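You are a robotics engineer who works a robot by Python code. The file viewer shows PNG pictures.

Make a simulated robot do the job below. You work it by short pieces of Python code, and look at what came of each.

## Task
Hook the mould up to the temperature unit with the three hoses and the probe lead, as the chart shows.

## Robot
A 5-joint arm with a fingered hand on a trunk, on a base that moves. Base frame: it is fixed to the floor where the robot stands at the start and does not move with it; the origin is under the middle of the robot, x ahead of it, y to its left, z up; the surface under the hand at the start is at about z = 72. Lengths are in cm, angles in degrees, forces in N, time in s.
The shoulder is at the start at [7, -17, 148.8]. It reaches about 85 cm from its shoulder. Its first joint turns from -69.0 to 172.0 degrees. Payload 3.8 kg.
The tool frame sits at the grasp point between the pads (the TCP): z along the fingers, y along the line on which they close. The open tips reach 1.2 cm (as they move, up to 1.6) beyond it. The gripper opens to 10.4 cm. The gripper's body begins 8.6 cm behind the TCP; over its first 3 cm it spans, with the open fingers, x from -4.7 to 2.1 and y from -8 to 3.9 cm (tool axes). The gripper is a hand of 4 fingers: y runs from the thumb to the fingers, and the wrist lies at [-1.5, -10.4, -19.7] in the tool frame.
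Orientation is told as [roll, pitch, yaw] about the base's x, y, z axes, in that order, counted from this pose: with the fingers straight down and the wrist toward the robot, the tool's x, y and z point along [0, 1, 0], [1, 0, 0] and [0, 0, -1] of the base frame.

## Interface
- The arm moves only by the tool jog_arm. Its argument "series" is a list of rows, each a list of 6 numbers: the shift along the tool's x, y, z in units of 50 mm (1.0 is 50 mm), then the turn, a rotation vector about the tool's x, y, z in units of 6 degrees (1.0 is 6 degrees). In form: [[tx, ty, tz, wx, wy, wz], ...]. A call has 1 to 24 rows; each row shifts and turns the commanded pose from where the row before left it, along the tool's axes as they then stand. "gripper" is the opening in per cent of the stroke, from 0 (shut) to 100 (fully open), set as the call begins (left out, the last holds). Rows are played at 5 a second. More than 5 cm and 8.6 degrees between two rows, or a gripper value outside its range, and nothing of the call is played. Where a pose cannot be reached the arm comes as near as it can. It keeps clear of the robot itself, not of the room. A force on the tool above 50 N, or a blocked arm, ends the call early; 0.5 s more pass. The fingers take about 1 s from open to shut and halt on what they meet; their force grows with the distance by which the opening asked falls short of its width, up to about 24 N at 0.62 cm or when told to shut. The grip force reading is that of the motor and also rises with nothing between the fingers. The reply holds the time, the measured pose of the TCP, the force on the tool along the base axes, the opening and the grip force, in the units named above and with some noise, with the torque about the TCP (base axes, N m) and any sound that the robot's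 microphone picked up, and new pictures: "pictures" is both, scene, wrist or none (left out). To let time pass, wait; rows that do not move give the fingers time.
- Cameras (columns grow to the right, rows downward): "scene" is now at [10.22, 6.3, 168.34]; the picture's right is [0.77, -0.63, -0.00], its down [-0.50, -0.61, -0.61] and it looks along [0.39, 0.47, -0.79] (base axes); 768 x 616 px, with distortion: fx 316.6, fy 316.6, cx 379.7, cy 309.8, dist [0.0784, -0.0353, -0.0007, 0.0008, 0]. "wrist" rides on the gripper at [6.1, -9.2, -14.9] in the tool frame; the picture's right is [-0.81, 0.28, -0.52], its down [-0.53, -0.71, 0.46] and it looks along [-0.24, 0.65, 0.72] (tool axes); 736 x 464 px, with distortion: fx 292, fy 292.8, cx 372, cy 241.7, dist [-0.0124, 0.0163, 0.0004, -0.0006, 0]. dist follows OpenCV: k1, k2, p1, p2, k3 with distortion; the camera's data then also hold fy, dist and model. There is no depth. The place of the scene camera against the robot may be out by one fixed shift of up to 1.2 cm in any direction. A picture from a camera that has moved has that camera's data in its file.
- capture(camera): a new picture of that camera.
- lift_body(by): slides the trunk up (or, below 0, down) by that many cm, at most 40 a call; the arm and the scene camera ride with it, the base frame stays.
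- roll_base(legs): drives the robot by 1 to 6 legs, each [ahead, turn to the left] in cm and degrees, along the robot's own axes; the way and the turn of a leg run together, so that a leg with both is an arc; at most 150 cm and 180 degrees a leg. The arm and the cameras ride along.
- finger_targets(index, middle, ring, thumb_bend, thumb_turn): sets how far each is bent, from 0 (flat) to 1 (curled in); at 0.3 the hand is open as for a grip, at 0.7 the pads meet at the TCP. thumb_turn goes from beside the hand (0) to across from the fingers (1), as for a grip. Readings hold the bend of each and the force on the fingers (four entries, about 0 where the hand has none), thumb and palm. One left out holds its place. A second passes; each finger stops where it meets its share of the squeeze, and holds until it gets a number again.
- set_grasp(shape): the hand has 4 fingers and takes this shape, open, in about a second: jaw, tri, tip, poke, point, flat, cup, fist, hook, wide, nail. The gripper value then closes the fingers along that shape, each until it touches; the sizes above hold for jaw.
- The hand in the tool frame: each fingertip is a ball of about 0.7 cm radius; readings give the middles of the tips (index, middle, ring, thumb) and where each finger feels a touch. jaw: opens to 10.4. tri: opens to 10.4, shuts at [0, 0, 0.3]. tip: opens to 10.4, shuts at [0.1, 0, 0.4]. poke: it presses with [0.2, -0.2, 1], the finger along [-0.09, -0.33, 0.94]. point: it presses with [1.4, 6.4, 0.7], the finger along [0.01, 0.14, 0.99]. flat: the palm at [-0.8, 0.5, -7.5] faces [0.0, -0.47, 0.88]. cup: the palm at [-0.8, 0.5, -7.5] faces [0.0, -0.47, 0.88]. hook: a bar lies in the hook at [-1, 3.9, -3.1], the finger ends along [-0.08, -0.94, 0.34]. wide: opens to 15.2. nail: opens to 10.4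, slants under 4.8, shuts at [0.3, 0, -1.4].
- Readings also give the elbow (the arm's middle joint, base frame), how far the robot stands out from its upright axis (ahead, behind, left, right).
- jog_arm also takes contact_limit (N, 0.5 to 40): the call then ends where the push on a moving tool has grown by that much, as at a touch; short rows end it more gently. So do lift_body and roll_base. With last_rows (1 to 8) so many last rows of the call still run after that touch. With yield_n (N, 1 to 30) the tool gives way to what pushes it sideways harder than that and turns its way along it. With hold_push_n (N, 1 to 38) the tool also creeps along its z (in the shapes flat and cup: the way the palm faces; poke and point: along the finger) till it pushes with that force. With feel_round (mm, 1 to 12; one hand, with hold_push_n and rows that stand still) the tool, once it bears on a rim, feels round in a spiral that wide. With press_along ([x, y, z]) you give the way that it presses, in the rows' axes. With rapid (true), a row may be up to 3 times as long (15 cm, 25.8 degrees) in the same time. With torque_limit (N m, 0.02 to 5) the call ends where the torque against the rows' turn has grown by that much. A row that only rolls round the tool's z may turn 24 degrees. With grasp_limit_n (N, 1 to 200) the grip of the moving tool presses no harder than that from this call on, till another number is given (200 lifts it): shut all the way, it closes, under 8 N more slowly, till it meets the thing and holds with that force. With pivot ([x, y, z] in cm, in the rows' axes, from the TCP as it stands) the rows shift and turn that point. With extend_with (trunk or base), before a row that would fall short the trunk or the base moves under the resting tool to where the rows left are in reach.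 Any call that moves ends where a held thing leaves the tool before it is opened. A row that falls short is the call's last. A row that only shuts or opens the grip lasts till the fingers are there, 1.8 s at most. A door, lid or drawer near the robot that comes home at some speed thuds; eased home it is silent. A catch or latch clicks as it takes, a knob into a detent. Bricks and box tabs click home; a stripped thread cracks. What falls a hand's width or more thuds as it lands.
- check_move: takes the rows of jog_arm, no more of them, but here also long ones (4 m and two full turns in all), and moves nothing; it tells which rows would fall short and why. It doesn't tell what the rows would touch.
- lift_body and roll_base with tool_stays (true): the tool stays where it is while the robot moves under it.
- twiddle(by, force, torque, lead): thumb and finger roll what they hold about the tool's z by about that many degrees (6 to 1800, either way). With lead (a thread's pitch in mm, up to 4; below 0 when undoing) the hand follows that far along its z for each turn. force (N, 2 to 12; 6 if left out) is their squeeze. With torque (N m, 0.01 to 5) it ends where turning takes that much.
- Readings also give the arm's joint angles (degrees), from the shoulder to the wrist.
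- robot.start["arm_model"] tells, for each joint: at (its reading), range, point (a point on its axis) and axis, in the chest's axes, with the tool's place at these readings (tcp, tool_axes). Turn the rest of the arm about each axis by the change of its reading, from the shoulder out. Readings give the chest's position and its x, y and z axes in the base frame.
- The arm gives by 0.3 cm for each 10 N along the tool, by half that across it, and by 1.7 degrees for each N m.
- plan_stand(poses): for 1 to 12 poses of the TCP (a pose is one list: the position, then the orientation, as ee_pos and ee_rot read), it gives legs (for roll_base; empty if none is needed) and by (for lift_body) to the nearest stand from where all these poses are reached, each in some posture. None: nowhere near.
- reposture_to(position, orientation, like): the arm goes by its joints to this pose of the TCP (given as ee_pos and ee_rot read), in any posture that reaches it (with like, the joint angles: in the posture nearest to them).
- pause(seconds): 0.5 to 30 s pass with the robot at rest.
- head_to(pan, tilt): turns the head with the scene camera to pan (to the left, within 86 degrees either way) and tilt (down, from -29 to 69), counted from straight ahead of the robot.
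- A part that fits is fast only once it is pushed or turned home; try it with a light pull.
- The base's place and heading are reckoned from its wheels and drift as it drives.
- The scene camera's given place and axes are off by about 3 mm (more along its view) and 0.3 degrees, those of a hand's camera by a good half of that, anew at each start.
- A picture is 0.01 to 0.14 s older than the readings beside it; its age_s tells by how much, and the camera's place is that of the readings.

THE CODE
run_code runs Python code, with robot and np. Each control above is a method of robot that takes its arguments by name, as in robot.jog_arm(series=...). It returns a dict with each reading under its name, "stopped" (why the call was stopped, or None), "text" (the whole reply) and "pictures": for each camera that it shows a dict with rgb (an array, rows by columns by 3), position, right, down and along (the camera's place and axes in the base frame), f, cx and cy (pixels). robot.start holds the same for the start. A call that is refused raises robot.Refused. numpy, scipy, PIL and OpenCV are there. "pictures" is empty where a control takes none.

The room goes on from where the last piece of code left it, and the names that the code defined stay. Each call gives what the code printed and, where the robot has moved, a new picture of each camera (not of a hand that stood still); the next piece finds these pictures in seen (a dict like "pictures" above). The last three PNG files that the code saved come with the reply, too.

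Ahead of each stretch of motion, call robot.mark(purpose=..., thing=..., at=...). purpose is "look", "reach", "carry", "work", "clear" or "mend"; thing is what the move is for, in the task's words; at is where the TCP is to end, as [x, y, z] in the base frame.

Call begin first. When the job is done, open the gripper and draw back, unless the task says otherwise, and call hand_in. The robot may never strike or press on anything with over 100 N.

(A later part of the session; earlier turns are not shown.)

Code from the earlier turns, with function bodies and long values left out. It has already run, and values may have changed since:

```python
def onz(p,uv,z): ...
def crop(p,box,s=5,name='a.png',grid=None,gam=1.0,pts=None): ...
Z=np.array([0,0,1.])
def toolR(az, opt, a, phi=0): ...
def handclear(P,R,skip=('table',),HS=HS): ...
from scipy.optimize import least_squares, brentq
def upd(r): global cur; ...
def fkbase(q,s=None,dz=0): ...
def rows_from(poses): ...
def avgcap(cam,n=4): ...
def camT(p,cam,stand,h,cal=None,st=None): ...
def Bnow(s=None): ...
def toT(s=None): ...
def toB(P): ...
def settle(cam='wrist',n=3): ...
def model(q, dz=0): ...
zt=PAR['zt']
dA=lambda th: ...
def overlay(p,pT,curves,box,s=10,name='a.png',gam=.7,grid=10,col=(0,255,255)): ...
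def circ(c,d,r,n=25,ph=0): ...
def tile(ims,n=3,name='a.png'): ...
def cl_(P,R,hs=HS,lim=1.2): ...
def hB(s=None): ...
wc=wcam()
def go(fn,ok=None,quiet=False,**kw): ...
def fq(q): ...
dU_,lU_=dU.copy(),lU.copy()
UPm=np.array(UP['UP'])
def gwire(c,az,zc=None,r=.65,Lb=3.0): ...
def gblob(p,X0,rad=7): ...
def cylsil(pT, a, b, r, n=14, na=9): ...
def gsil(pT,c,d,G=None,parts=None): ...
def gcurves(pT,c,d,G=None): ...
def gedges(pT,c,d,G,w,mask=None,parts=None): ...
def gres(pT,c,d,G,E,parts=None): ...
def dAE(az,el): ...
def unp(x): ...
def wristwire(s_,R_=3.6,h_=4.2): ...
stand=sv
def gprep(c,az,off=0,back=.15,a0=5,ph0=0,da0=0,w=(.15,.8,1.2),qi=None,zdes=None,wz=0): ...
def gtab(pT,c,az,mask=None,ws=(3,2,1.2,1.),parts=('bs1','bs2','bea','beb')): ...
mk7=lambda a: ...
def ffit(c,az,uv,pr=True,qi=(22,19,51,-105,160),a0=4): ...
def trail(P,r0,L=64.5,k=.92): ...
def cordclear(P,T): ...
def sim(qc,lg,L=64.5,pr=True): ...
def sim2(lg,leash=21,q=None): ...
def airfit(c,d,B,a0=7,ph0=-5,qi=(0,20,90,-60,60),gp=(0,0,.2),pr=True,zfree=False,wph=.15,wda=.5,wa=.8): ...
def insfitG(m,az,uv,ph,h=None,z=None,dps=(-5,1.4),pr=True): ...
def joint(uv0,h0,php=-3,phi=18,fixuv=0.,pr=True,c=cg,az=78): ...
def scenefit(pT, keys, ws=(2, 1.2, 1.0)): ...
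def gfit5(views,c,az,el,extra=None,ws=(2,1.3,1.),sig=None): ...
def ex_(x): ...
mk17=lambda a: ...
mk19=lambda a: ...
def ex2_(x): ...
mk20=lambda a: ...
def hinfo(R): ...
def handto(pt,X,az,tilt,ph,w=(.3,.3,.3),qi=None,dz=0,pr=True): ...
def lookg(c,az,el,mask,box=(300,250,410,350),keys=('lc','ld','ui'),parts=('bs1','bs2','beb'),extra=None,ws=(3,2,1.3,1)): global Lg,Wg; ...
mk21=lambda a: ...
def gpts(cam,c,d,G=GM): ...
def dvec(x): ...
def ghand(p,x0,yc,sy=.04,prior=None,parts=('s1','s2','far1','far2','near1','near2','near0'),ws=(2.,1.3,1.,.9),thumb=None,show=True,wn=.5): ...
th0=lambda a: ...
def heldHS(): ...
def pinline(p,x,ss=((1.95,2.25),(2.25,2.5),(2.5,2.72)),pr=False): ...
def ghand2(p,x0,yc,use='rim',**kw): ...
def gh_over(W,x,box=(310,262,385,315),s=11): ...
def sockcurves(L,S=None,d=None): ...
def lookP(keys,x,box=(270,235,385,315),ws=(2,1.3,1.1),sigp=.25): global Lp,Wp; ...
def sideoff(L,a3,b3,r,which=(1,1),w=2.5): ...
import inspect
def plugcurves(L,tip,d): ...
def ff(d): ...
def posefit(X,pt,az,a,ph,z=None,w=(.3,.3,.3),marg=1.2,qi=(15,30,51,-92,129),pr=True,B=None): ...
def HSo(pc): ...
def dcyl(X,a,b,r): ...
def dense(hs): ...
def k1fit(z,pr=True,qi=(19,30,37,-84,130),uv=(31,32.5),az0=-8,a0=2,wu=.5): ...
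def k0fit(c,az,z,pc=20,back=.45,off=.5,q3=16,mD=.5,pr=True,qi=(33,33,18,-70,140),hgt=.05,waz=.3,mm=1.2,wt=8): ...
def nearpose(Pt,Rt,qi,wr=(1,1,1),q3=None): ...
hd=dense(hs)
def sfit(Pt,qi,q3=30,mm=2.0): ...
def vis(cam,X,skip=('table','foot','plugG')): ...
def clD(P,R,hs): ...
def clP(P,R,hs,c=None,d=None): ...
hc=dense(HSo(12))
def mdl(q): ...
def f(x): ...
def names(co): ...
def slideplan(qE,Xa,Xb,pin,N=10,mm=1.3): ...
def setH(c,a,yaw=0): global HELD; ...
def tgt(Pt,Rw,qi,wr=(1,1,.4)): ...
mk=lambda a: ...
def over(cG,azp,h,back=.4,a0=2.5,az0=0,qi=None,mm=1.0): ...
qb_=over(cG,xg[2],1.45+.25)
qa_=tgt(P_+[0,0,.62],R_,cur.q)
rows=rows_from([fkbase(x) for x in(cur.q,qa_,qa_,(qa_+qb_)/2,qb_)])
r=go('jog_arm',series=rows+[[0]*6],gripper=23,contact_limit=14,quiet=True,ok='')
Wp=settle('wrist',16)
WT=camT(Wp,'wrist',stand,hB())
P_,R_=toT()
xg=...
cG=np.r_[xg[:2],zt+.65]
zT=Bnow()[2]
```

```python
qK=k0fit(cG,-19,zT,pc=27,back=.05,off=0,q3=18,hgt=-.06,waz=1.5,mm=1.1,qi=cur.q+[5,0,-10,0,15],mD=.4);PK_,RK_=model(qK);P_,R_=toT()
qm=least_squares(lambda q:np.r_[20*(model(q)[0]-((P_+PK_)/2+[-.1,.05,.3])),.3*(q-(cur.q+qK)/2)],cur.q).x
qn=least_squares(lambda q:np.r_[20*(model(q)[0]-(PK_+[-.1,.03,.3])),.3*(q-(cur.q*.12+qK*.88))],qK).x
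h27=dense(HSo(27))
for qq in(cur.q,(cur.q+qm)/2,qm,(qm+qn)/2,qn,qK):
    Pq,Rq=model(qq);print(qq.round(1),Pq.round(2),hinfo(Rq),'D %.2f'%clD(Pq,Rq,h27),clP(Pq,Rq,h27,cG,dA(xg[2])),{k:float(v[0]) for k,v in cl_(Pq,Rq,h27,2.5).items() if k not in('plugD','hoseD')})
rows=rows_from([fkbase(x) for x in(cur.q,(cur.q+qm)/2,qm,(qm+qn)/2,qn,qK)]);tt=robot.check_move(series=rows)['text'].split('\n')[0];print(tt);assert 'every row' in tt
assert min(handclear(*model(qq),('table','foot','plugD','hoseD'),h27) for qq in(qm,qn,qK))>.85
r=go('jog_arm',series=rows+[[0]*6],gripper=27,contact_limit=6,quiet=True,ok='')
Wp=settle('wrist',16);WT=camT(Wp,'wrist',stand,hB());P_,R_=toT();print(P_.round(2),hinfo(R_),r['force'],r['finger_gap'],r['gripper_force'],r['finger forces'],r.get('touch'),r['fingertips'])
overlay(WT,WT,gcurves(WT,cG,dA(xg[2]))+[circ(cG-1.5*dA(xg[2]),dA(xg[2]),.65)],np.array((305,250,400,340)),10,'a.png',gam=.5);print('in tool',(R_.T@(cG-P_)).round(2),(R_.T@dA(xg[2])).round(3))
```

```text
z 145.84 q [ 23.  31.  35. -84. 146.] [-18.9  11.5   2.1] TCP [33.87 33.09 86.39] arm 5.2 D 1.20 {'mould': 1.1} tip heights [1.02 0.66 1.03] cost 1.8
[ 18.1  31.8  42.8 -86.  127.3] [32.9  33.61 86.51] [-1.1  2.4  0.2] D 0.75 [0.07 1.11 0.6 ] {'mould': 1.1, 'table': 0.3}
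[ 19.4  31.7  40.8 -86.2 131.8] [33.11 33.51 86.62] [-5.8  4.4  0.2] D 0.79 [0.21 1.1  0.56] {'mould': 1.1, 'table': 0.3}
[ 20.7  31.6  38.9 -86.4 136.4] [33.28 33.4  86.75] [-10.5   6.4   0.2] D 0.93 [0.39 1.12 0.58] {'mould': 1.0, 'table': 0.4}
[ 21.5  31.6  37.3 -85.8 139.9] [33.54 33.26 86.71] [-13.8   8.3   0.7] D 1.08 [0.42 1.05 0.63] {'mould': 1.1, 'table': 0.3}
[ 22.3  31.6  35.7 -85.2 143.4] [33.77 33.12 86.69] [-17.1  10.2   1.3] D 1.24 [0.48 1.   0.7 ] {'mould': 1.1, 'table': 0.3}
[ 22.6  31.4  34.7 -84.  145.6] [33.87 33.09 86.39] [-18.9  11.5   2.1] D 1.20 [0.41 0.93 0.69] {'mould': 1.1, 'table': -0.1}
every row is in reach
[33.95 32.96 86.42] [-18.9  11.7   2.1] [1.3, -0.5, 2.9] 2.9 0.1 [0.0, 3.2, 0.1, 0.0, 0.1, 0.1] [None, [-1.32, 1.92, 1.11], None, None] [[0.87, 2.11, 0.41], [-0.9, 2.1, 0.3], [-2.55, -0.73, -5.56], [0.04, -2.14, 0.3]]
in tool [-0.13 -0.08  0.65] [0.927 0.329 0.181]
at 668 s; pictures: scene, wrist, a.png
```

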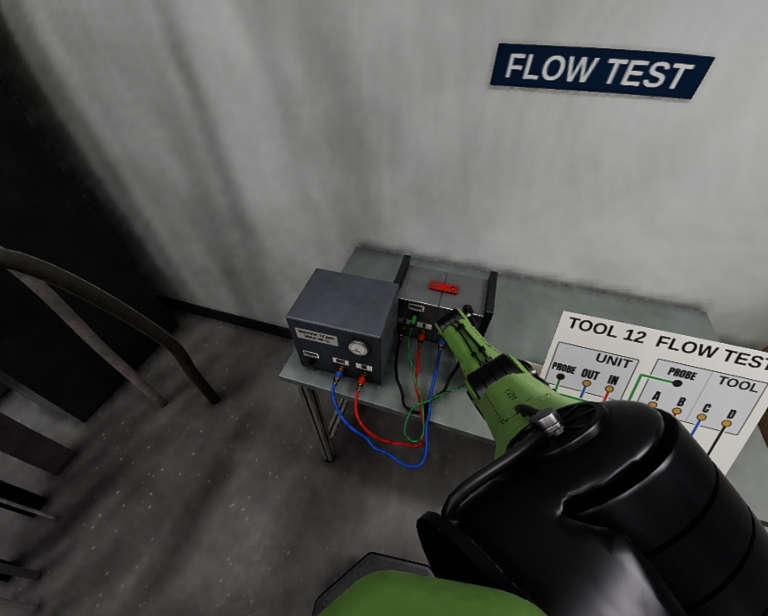

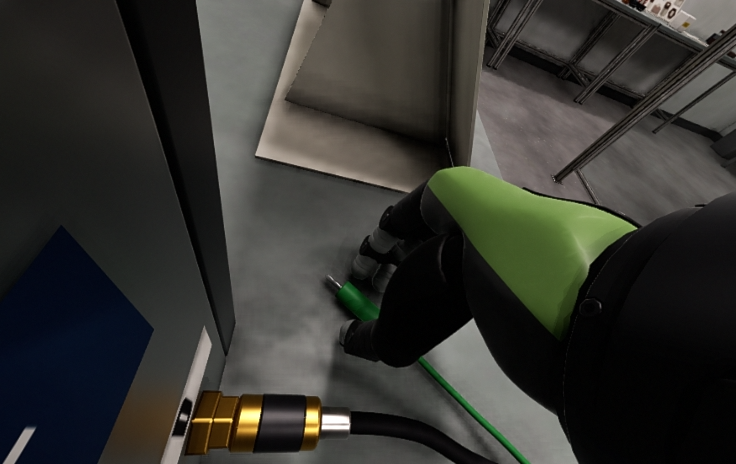

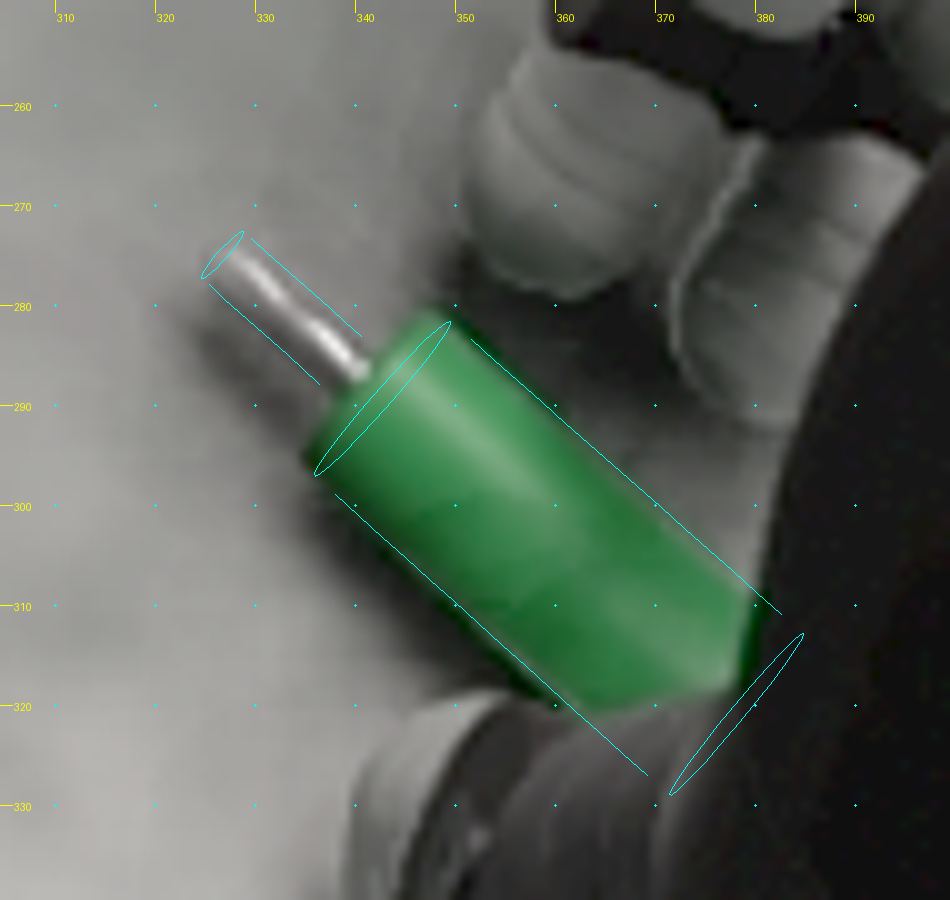

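```python
r=go('jog_arm',series=[[0]*6]*5,gripper=0,grasp_limit_n=4,quiet=True)
Wp=settle('wrist',16);WT=camT(Wp,'wrist',stand,hB());P_,R_=toT();print(P_.round(2),hinfo(R_),r['force'],r['finger_gap'],r['gripper_force'],r['finger forces'],r.get('touch'),r['fingertips'])
xg=gtab(WT,P_+R_@[.1,0,.65],-20.,mask=lambda a:((a[:,0]<350)).astype(float),parts=('bs1','bs2','beb'),ws=(3,2,1.3,1))
cG=np.r_[xg[:2],zt+.65];print('in tool',(R_.T@(cG-P_)).round(2),(R_.T@dA(xg[2])).round(3))
overlay(WT,WT,gcurves(WT,cG,dA(xg[2])),np.array((305,250,400,340)),10,'a.png',gam=.5)
```

```text
[33.99 33.01 86.38] [-18.9  11.7   2.2] [-0.5, -0.5, 2.1] 0.83 3.9 [2.5, 1.6, 0.0, 0.1, 3.7, 0.0] [[0.97, 0.55, 0.7], [-0.86, 0.27, 0.56], None, [-0.08, -0.9, 0.49]] [[0.89, 1.0, 0.42], [-0.9, 0.77, 0.34], [-2.53, -0.55, -6.16], [0.04, -1.48, 0.37]]
plug [ 34.22  33.21 -28.77] med 0.00
in tool [ 0.03 -0.23  0.65] [0.965 0.179 0.193]
at 671 s; pictures: scene, wrist, a.png
```

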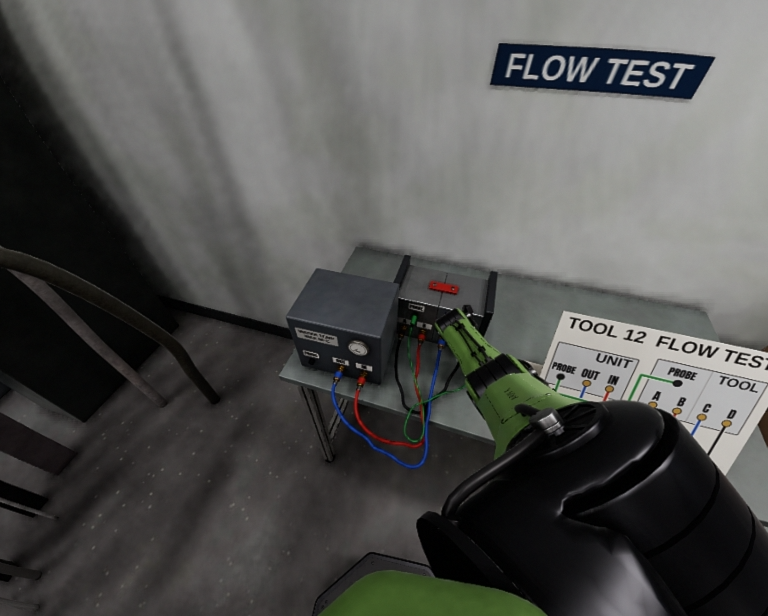

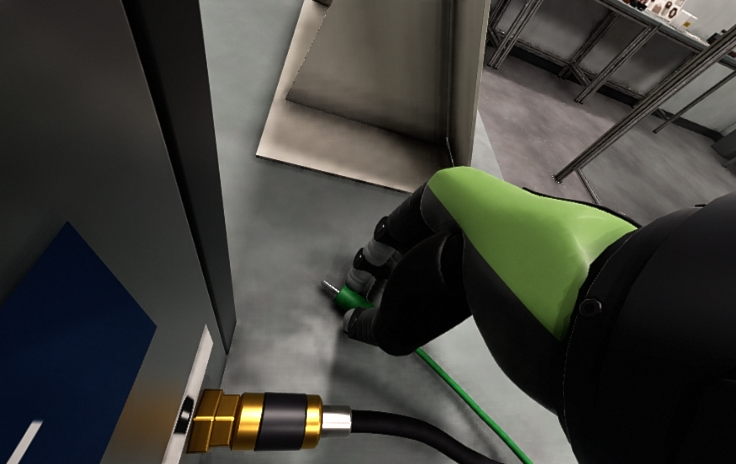

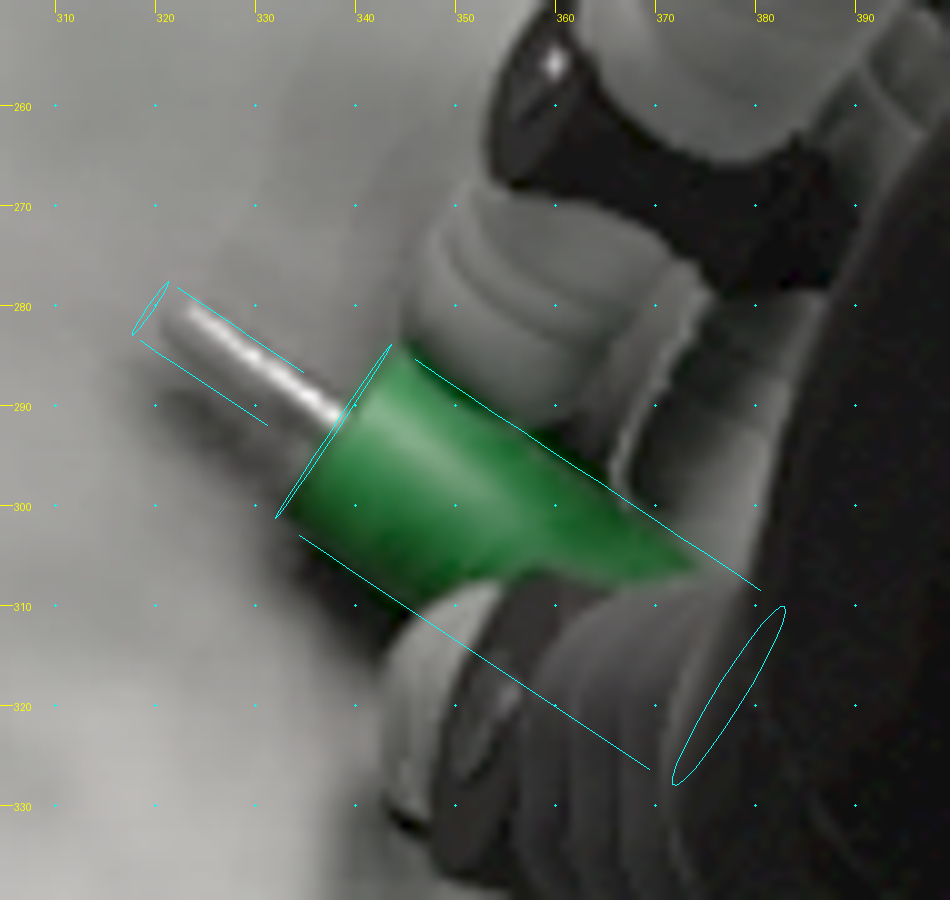

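```python
pin=np.array([0,-.2,.66]);X0=P_+R_@pin
def upfit(Xt,a0=3.5,az0=-3,mm=1.15):
    def f(q):
        p,R=model(q);a_,t_=np.degrees(np.arctan2(R[1,0],R[0,0])),np.degrees(np.arcsin(R[2,0]));ph=np.degrees(np.arctan2(R[:,2]@np.cross(Z,dA(a_)),-R[2,2]))
        return np.r_[np.array([1.5,4,60])*(p+R@pin-Xt),.15*(a_-az0),1.5*(t_-a0),1.5*ph,20*max(0,mm-handclear(p,R,('table','foot','plugD','hoseD'),hc))]
    return least_squares(f,cur.q).x
qE=upfit(np.r_[33.2,33.3,X0[2]-.06]);PE,RE=model(qE);X1=PE+RE@pin
qs2=slideplan(qE,X0,X1,pin,N=6,mm=1.05)
for qq in qs2:
    Pq,Rq=model(qq);print(qq.round(1),Pq.round(2),hinfo(Rq),'D %.2f'%clD(Pq,Rq,hc),{k:float(v[0]) for k,v in cl_(Pq,Rq,hc,2.5).items() if k not in('plugD','hoseD')})
rows=rows_from([fkbase(qq) for qq in qs2]);tt=robot.check_move(series=rows)['text'].split('\n')[0];print(tt);assert 'every row' in tt
assert min(handclear(*model(qq),('table','foot','plugD','hoseD'),hc) for qq in qs2)>.85 and abs(PE[2]-86.35)<.2
robot.mark(purpose='reach',thing='free green probe plug, pads onto its axis',at=[float(v) for v in toB(PE)])
r=go('jog_arm',series=rows+[[0]*6],quiet=True,contact_limit=10,ok='')
def lookT(az0,box=(305,250,400,340)):
    global Wp,WT,P_,R_,xg,cG
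    r=cur.r;Wp=settle('wrist',16);WT=camT(Wp,'wrist',stand,hB());P_,R_=toT();print(P_.round(2),hinfo(R_),r['force'],r['finger_gap'],r['gripper_force'],r['finger forces'],r.get('touch'),r['fingertips'])
    xg=gtab(WT,P_+R_@pin,az0,mask=lambda a:((a[:,0]<350)).astype(float),parts=('bs1','bs2','beb'),ws=(3,2,1.3,1))
    cG=np.r_[xg[:2],zt+.65];print('in tool',(R_.T@(cG-P_)).round(2),(R_.T@dA(xg[2])).round(3))
    overlay(WT,WT,gcurves(WT,cG,dA(xg[2])),np.array(box),10,'a.png',gam=.5)
lookT(hinfo(RE)[0]-9)
```

```text
[ 22.3  31.5  35.2 -84.1 145.8] [33.99 33.01 86.38] [-18.9  11.7   2.2] D 1.66 {'mould': 1.1, 'table': -0.0}
[ 21.4  31.6  36.7 -84.5 143.1] [33.82 33.02 86.38] [-16.1  10.4   1.6] D 1.63 {'mould': 1.0, 'table': -0.0}
[ 20.5  31.7  38.2 -84.9 140.3] [33.66 33.04 86.37] [-13.3   9.1   1.2] D 1.60 {'mould': 1.0, 'table': -0.0}
[ 19.6  31.8  39.6 -85.2 137.5] [33.5  33.05 86.37] [-10.4   7.7   0.8] D 1.57 {'mould': 1.1, 'table': 0.0}
[ 18.8  31.8  40.9 -85.4 134.6] [33.34 33.06 86.36] [-7.6  6.3  0.5] D 1.54 {'mould': 1.1, 'table': 0.0}
[ 18.   31.9  42.2 -85.5 131.7] [33.18 33.08 86.35] [-4.7  4.9  0.2] D 1.54 {'mould': 1.1, 'table': 0.1}
[ 17.2  32.   43.5 -85.6 128.8] [33.01 33.09 86.34] [-1.8  3.5  0.1] D 1.56 {'mould': 1.1, 'table': 0.1}
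every row is in reach
[32.98 33.08 86.3 ] [-1.8  3.4 -0.1] [1.1, 0.2, 3.5] 0.75 4.4 [2.1, 1.6, 0.0, 0.0, 4.4, 0.0] [[0.95, 0.4, 0.63], [-0.79, 0.33, 0.58], None, [-0.07, -0.86, 0.52]] [[0.95, 0.93, 0.35], [-0.9, 0.77, 0.34], [-2.45, -0.57, -6.16], [-0.1, -1.45, 0.32]]
plug [ 33.09  33.35 -17.39] med 0.00
in tool [ 0.07 -0.27  0.54] [0.962 0.268 0.058]
at 672 s; pictures: scene, wrist, a.png
```

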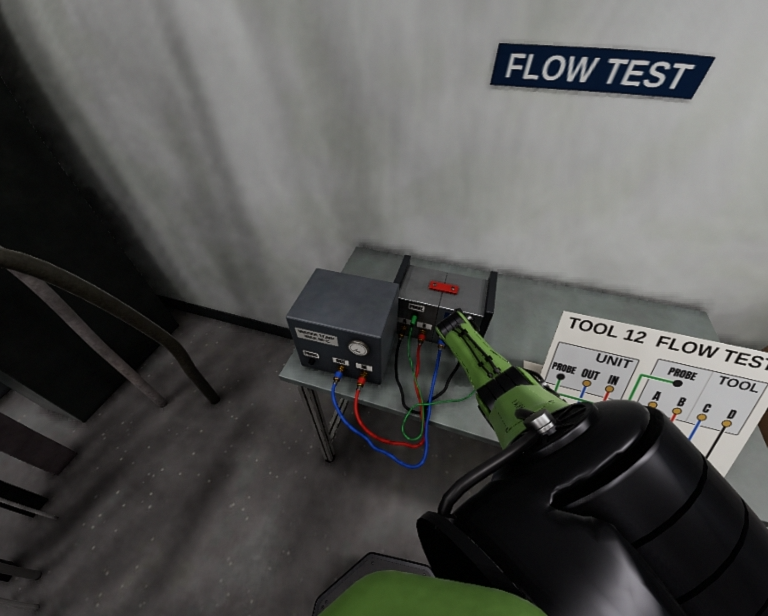

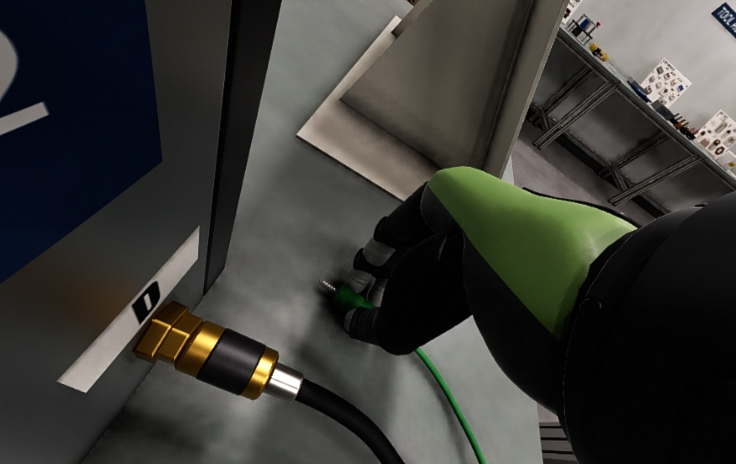

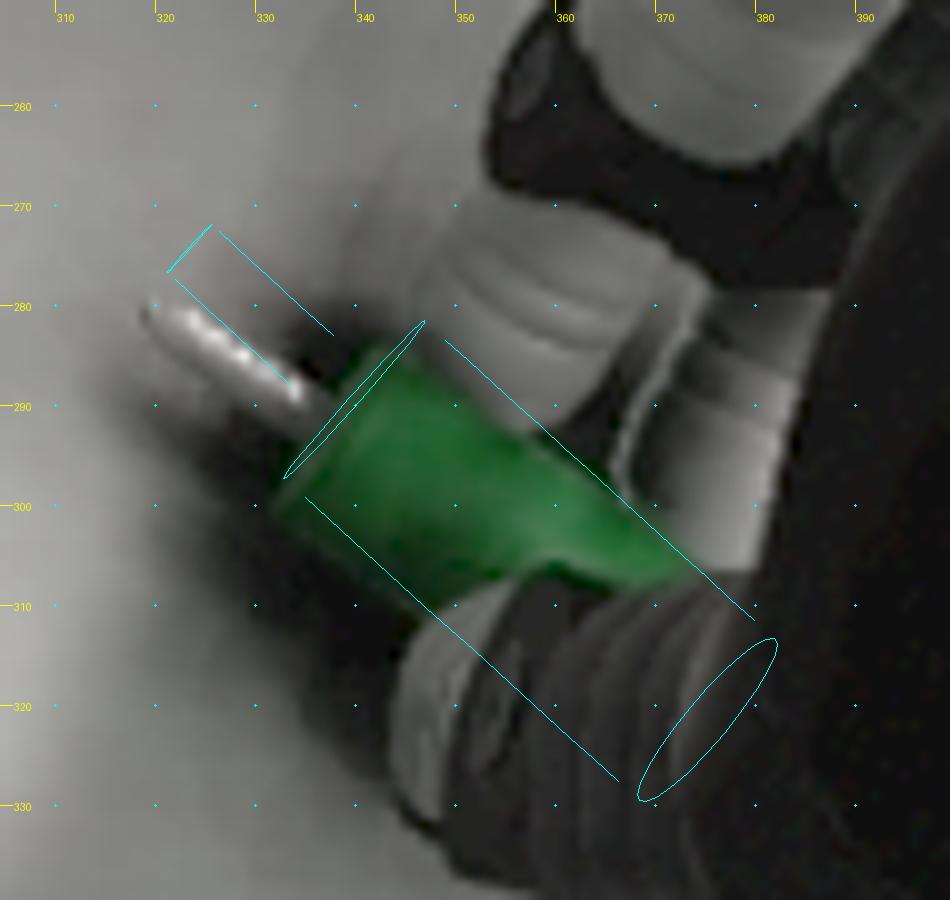

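```python
P_,R_=toT();Rw=toolR(-1.8,1,3.2,0)
qa_=tgt(P_+[0,.15,-.1],Rw,cur.q);qb_=tgt(P_+[0,.2,-.3],Rw,qa_);qc_=tgt(P_+[0,.2,-.5],Rw,qb_)
r=go('jog_arm',series=rows_from([fkbase(x) for x in(cur.q,qa_,qb_,qc_)])+[[0]*6],gripper=11.5,contact_limit=14,quiet=True,ok='')
pin=np.array([.1,0,.45]);lookT(-3)
crop(Wp,(305,250,400,340),10,'b.png',10,.5)
```

```text
[32.92 33.28 86.19] [-1.9  3.4  0.3] [0.0, -1.3, 8.3] 1.27 0.1 [3.8, 1.4, 0.1, 0.1, 2.9, 0.1] [[0.49, 1.31, 1.09], [-1.19, 0.69, 0.85], None, [0.22, -1.66, 1.13]] [[0.93, 1.22, 0.34], [-0.94, 1.01, 0.32], [-2.45, -0.57, -6.16], [-0.08, -1.65, 0.3]]
plug [33.06 33.45 -6.1 ] med 0.00
in tool [ 0.11 -0.17  0.43] [0.996 0.073 0.058]
at 673 s; pictures: scene, wrist, a.png, b.png
```

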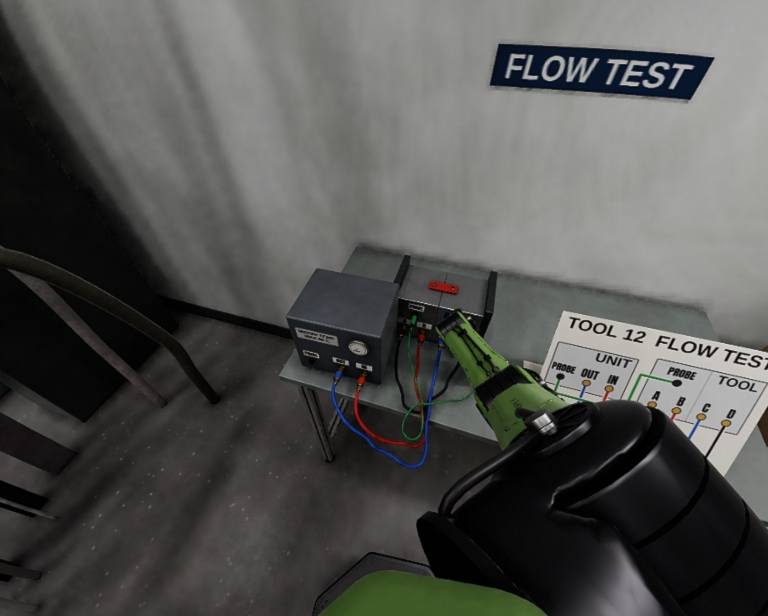

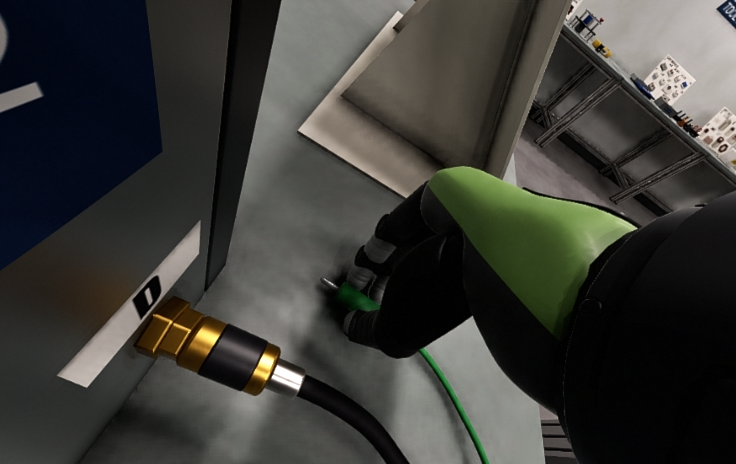

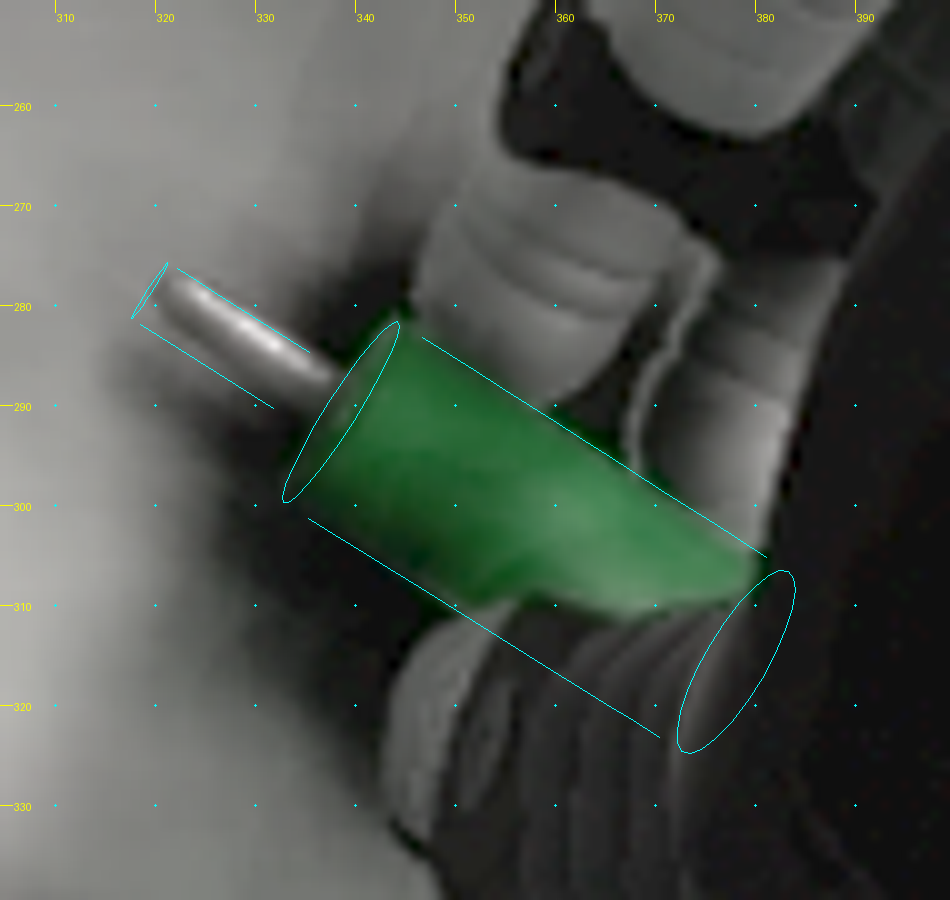

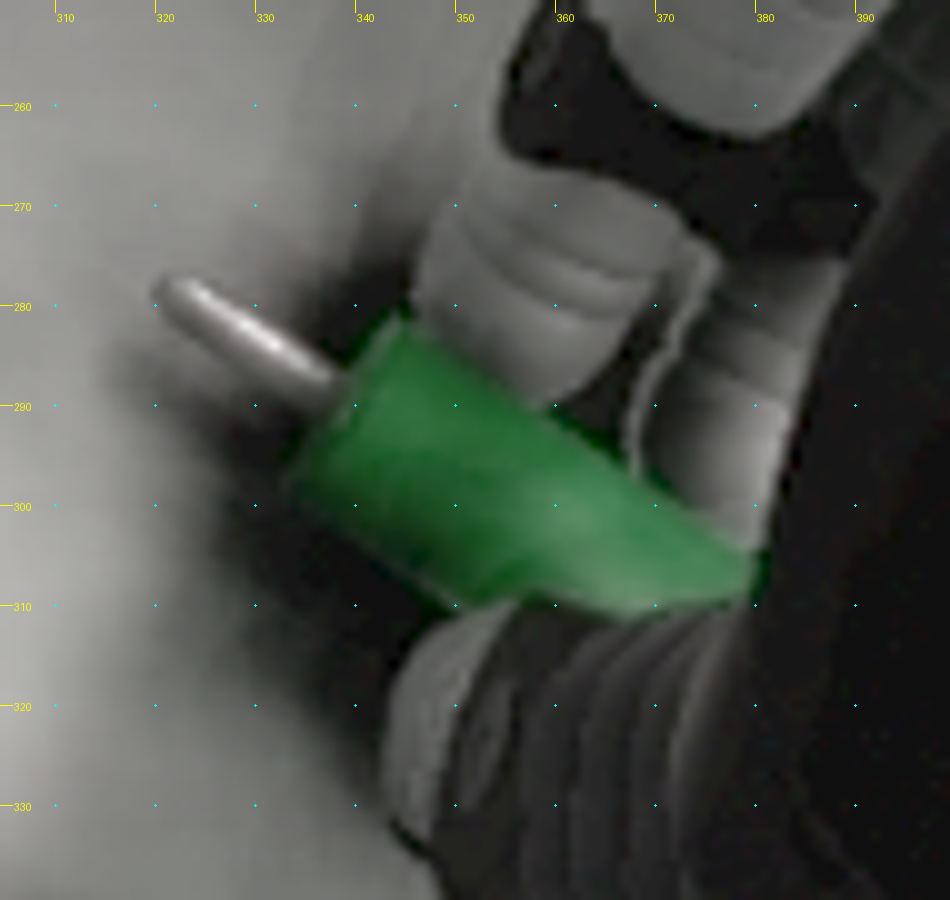

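```python
r=go('jog_arm',series=[[0,0,.02,0,0,0]]+[[0]*6]*3,gripper=0,grasp_limit_n=10,quiet=True)
lookT(-4)
crop(Wp,(305,250,400,340),10,'b.png',10,.5)
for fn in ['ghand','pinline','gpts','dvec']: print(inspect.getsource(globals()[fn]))
```

```text
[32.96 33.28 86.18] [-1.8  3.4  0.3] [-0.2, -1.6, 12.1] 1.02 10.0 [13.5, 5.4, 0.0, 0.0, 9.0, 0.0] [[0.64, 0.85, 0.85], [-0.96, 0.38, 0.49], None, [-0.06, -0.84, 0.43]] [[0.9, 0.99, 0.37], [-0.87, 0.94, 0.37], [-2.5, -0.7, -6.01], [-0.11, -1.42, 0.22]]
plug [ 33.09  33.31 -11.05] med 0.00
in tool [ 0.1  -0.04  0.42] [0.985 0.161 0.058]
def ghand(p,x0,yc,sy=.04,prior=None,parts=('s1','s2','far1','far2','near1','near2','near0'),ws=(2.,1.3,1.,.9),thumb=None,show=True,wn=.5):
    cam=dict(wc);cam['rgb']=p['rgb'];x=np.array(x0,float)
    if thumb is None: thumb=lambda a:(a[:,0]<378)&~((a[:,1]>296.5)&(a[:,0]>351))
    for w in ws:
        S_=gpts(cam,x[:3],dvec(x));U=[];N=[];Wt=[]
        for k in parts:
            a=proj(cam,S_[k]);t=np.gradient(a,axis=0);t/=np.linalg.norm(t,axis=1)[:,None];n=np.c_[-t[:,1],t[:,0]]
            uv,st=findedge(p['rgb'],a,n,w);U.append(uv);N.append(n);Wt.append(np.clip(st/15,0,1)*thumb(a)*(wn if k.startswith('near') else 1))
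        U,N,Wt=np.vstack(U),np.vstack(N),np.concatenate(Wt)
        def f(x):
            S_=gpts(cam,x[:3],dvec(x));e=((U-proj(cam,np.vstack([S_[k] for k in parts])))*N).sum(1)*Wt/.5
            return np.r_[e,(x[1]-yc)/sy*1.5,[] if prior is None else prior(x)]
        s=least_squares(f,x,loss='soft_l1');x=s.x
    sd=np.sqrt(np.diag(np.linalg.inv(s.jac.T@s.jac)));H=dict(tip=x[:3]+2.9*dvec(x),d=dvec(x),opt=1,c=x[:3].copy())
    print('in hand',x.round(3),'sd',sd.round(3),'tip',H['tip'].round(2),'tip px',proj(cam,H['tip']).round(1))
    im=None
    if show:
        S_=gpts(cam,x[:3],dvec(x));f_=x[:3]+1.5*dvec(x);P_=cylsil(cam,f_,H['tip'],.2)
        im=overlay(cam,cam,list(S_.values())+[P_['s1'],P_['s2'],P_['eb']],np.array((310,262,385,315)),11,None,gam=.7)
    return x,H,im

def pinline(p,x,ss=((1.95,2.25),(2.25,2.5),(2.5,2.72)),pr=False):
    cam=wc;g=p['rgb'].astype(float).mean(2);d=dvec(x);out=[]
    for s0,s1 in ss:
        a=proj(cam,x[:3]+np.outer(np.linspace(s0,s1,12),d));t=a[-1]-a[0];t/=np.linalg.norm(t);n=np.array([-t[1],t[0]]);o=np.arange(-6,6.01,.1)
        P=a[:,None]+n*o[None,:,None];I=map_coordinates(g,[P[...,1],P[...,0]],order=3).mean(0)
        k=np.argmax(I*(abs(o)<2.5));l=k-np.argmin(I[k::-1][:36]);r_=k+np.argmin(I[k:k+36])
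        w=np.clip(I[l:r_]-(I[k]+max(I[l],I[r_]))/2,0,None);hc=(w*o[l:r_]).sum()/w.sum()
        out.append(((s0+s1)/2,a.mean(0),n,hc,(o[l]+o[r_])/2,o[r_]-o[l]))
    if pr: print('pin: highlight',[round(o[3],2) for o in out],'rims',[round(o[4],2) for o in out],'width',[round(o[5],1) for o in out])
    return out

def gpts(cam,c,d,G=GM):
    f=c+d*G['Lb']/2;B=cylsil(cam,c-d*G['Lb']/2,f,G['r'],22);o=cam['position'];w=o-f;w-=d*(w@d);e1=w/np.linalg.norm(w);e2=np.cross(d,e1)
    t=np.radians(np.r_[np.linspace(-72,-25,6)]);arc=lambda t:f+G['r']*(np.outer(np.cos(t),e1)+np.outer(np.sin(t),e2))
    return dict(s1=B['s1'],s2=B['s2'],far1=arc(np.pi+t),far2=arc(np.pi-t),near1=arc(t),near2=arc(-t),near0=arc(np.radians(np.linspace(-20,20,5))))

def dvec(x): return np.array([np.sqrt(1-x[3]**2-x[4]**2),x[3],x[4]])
at 674 s; pictures: scene, wrist, a.png, b.png
```

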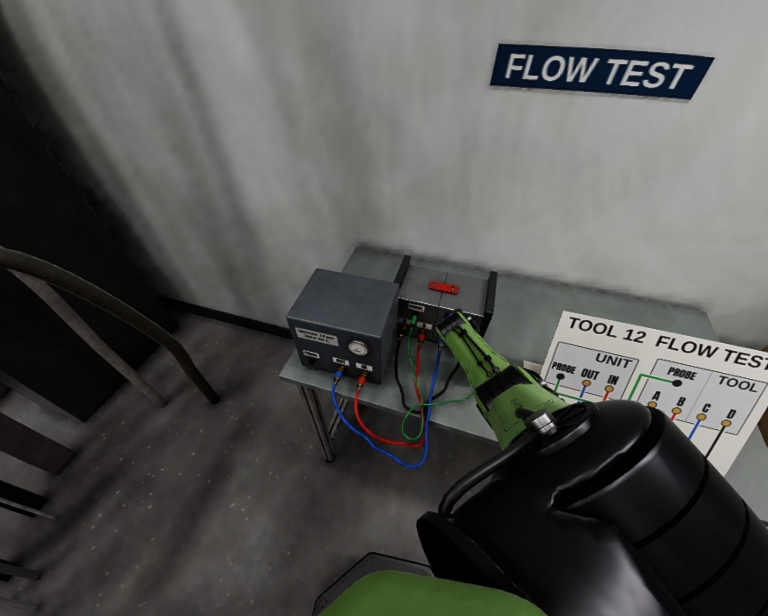

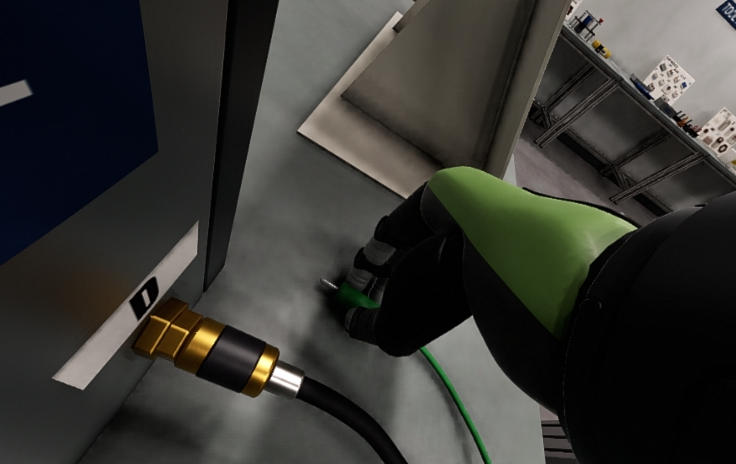

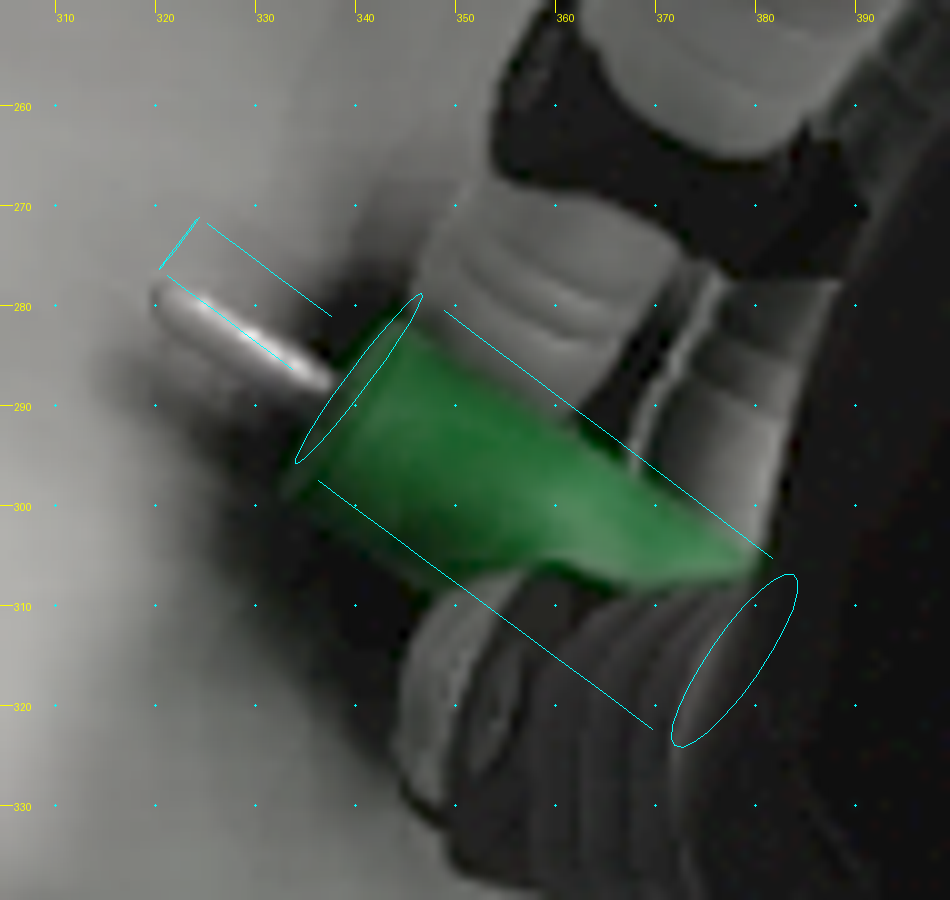

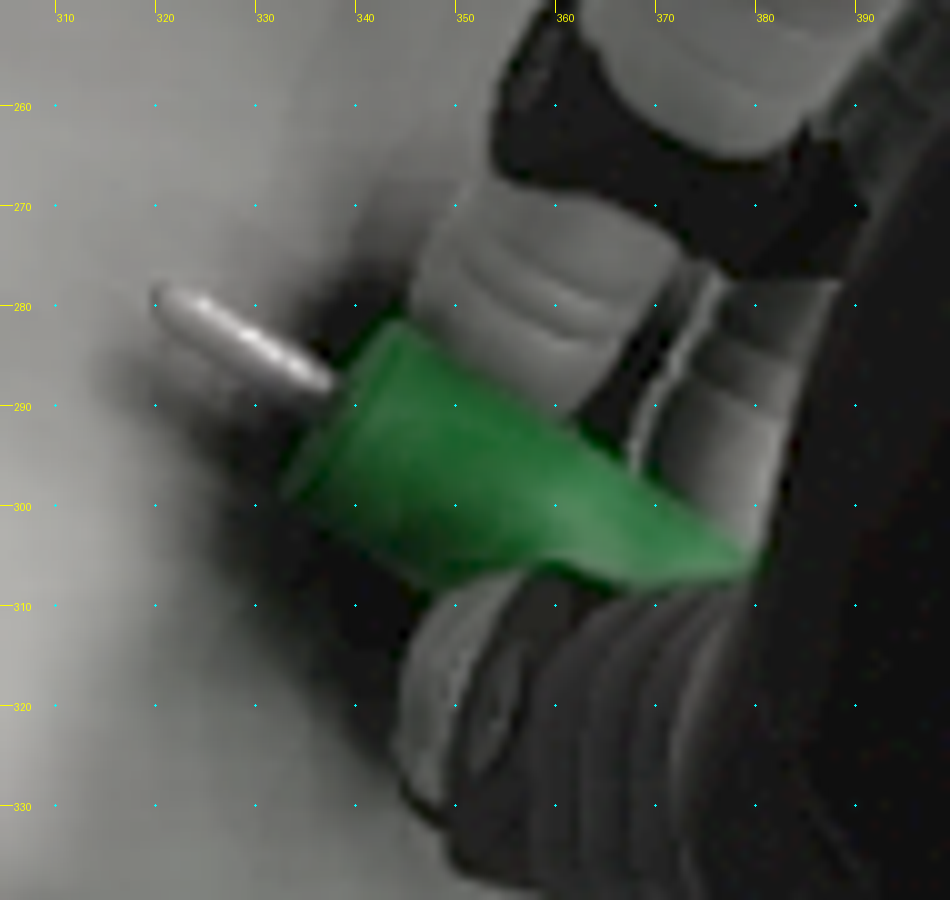

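```python
setH((.11,-.2,.45),3.4,3.)
B=Bnow();xx=insfitG(UPm,1.58,B[:2],0,dps=(-4,1.4))
by=round(float(min(147.6,xx[0])-B[2]),1);print(by)
robot.mark(purpose='carry',thing='green probe plug to the unit PROBE socket',at=[float(v) for v in toB(UPm-7*dU_+[0,0,.5])])
r=go('lift_body',by=by,quiet=True)
Wp=settle('wrist',20);P_,R_=toT();print(P_.round(2),hinfo(R_),Bnow().round(2),cur.q.round(1),r['force'],r['finger_gap'],r['gripper_force'],r['finger forces'],r.get('touch'),r['fingertips'])
xh=np.array([.11,-.2,.45,.05,.06]);tile([overlay(dict(wc,rgb=Wp['rgb']),wc,gh_over(Wp,xh),np.array((310,262,390,320)),11,None,gam=.5),crop(Wp,(310,262,390,320),11,None,10,.5)],2)
S0=avgcap('scene',10);crop(S0,(380,360,490,470),8,'b.png',20,.7)
```

```text
[-31.7  40.3] z 147.6 h 86.9 [([33.0, 21.0, 35.0, -104.0, 156.0], -1), ([41.0, 26.0, 18.0, -91.0, 151.0], 3)] cost 0.2 {'unit': (0.7, [1.1, 3.8, -4.0])}
1.8
[32.94 33.29 87.51] [-1.8  3.1  0.5] [-31.4   40.2  147.47  52.21] [ 18.1  31.6  41.  -84.  128.4] [0.8, -0.3, -0.1] 0.81 10.1 [4.8, 4.1, 0.0, 0.0, 8.5, 0.1] [[0.83, 0.4, 0.41], [-0.95, 0.39, 0.41], None, [-0.1, -0.84, 0.37]] [[0.92, 0.94, 0.47], [-0.86, 0.82, 0.35], [-2.6, -0.52, -6.53], [-0.05, -1.37, 0.34]]
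at 675 s; pictures: scene, wrist, a.png, b.png
```

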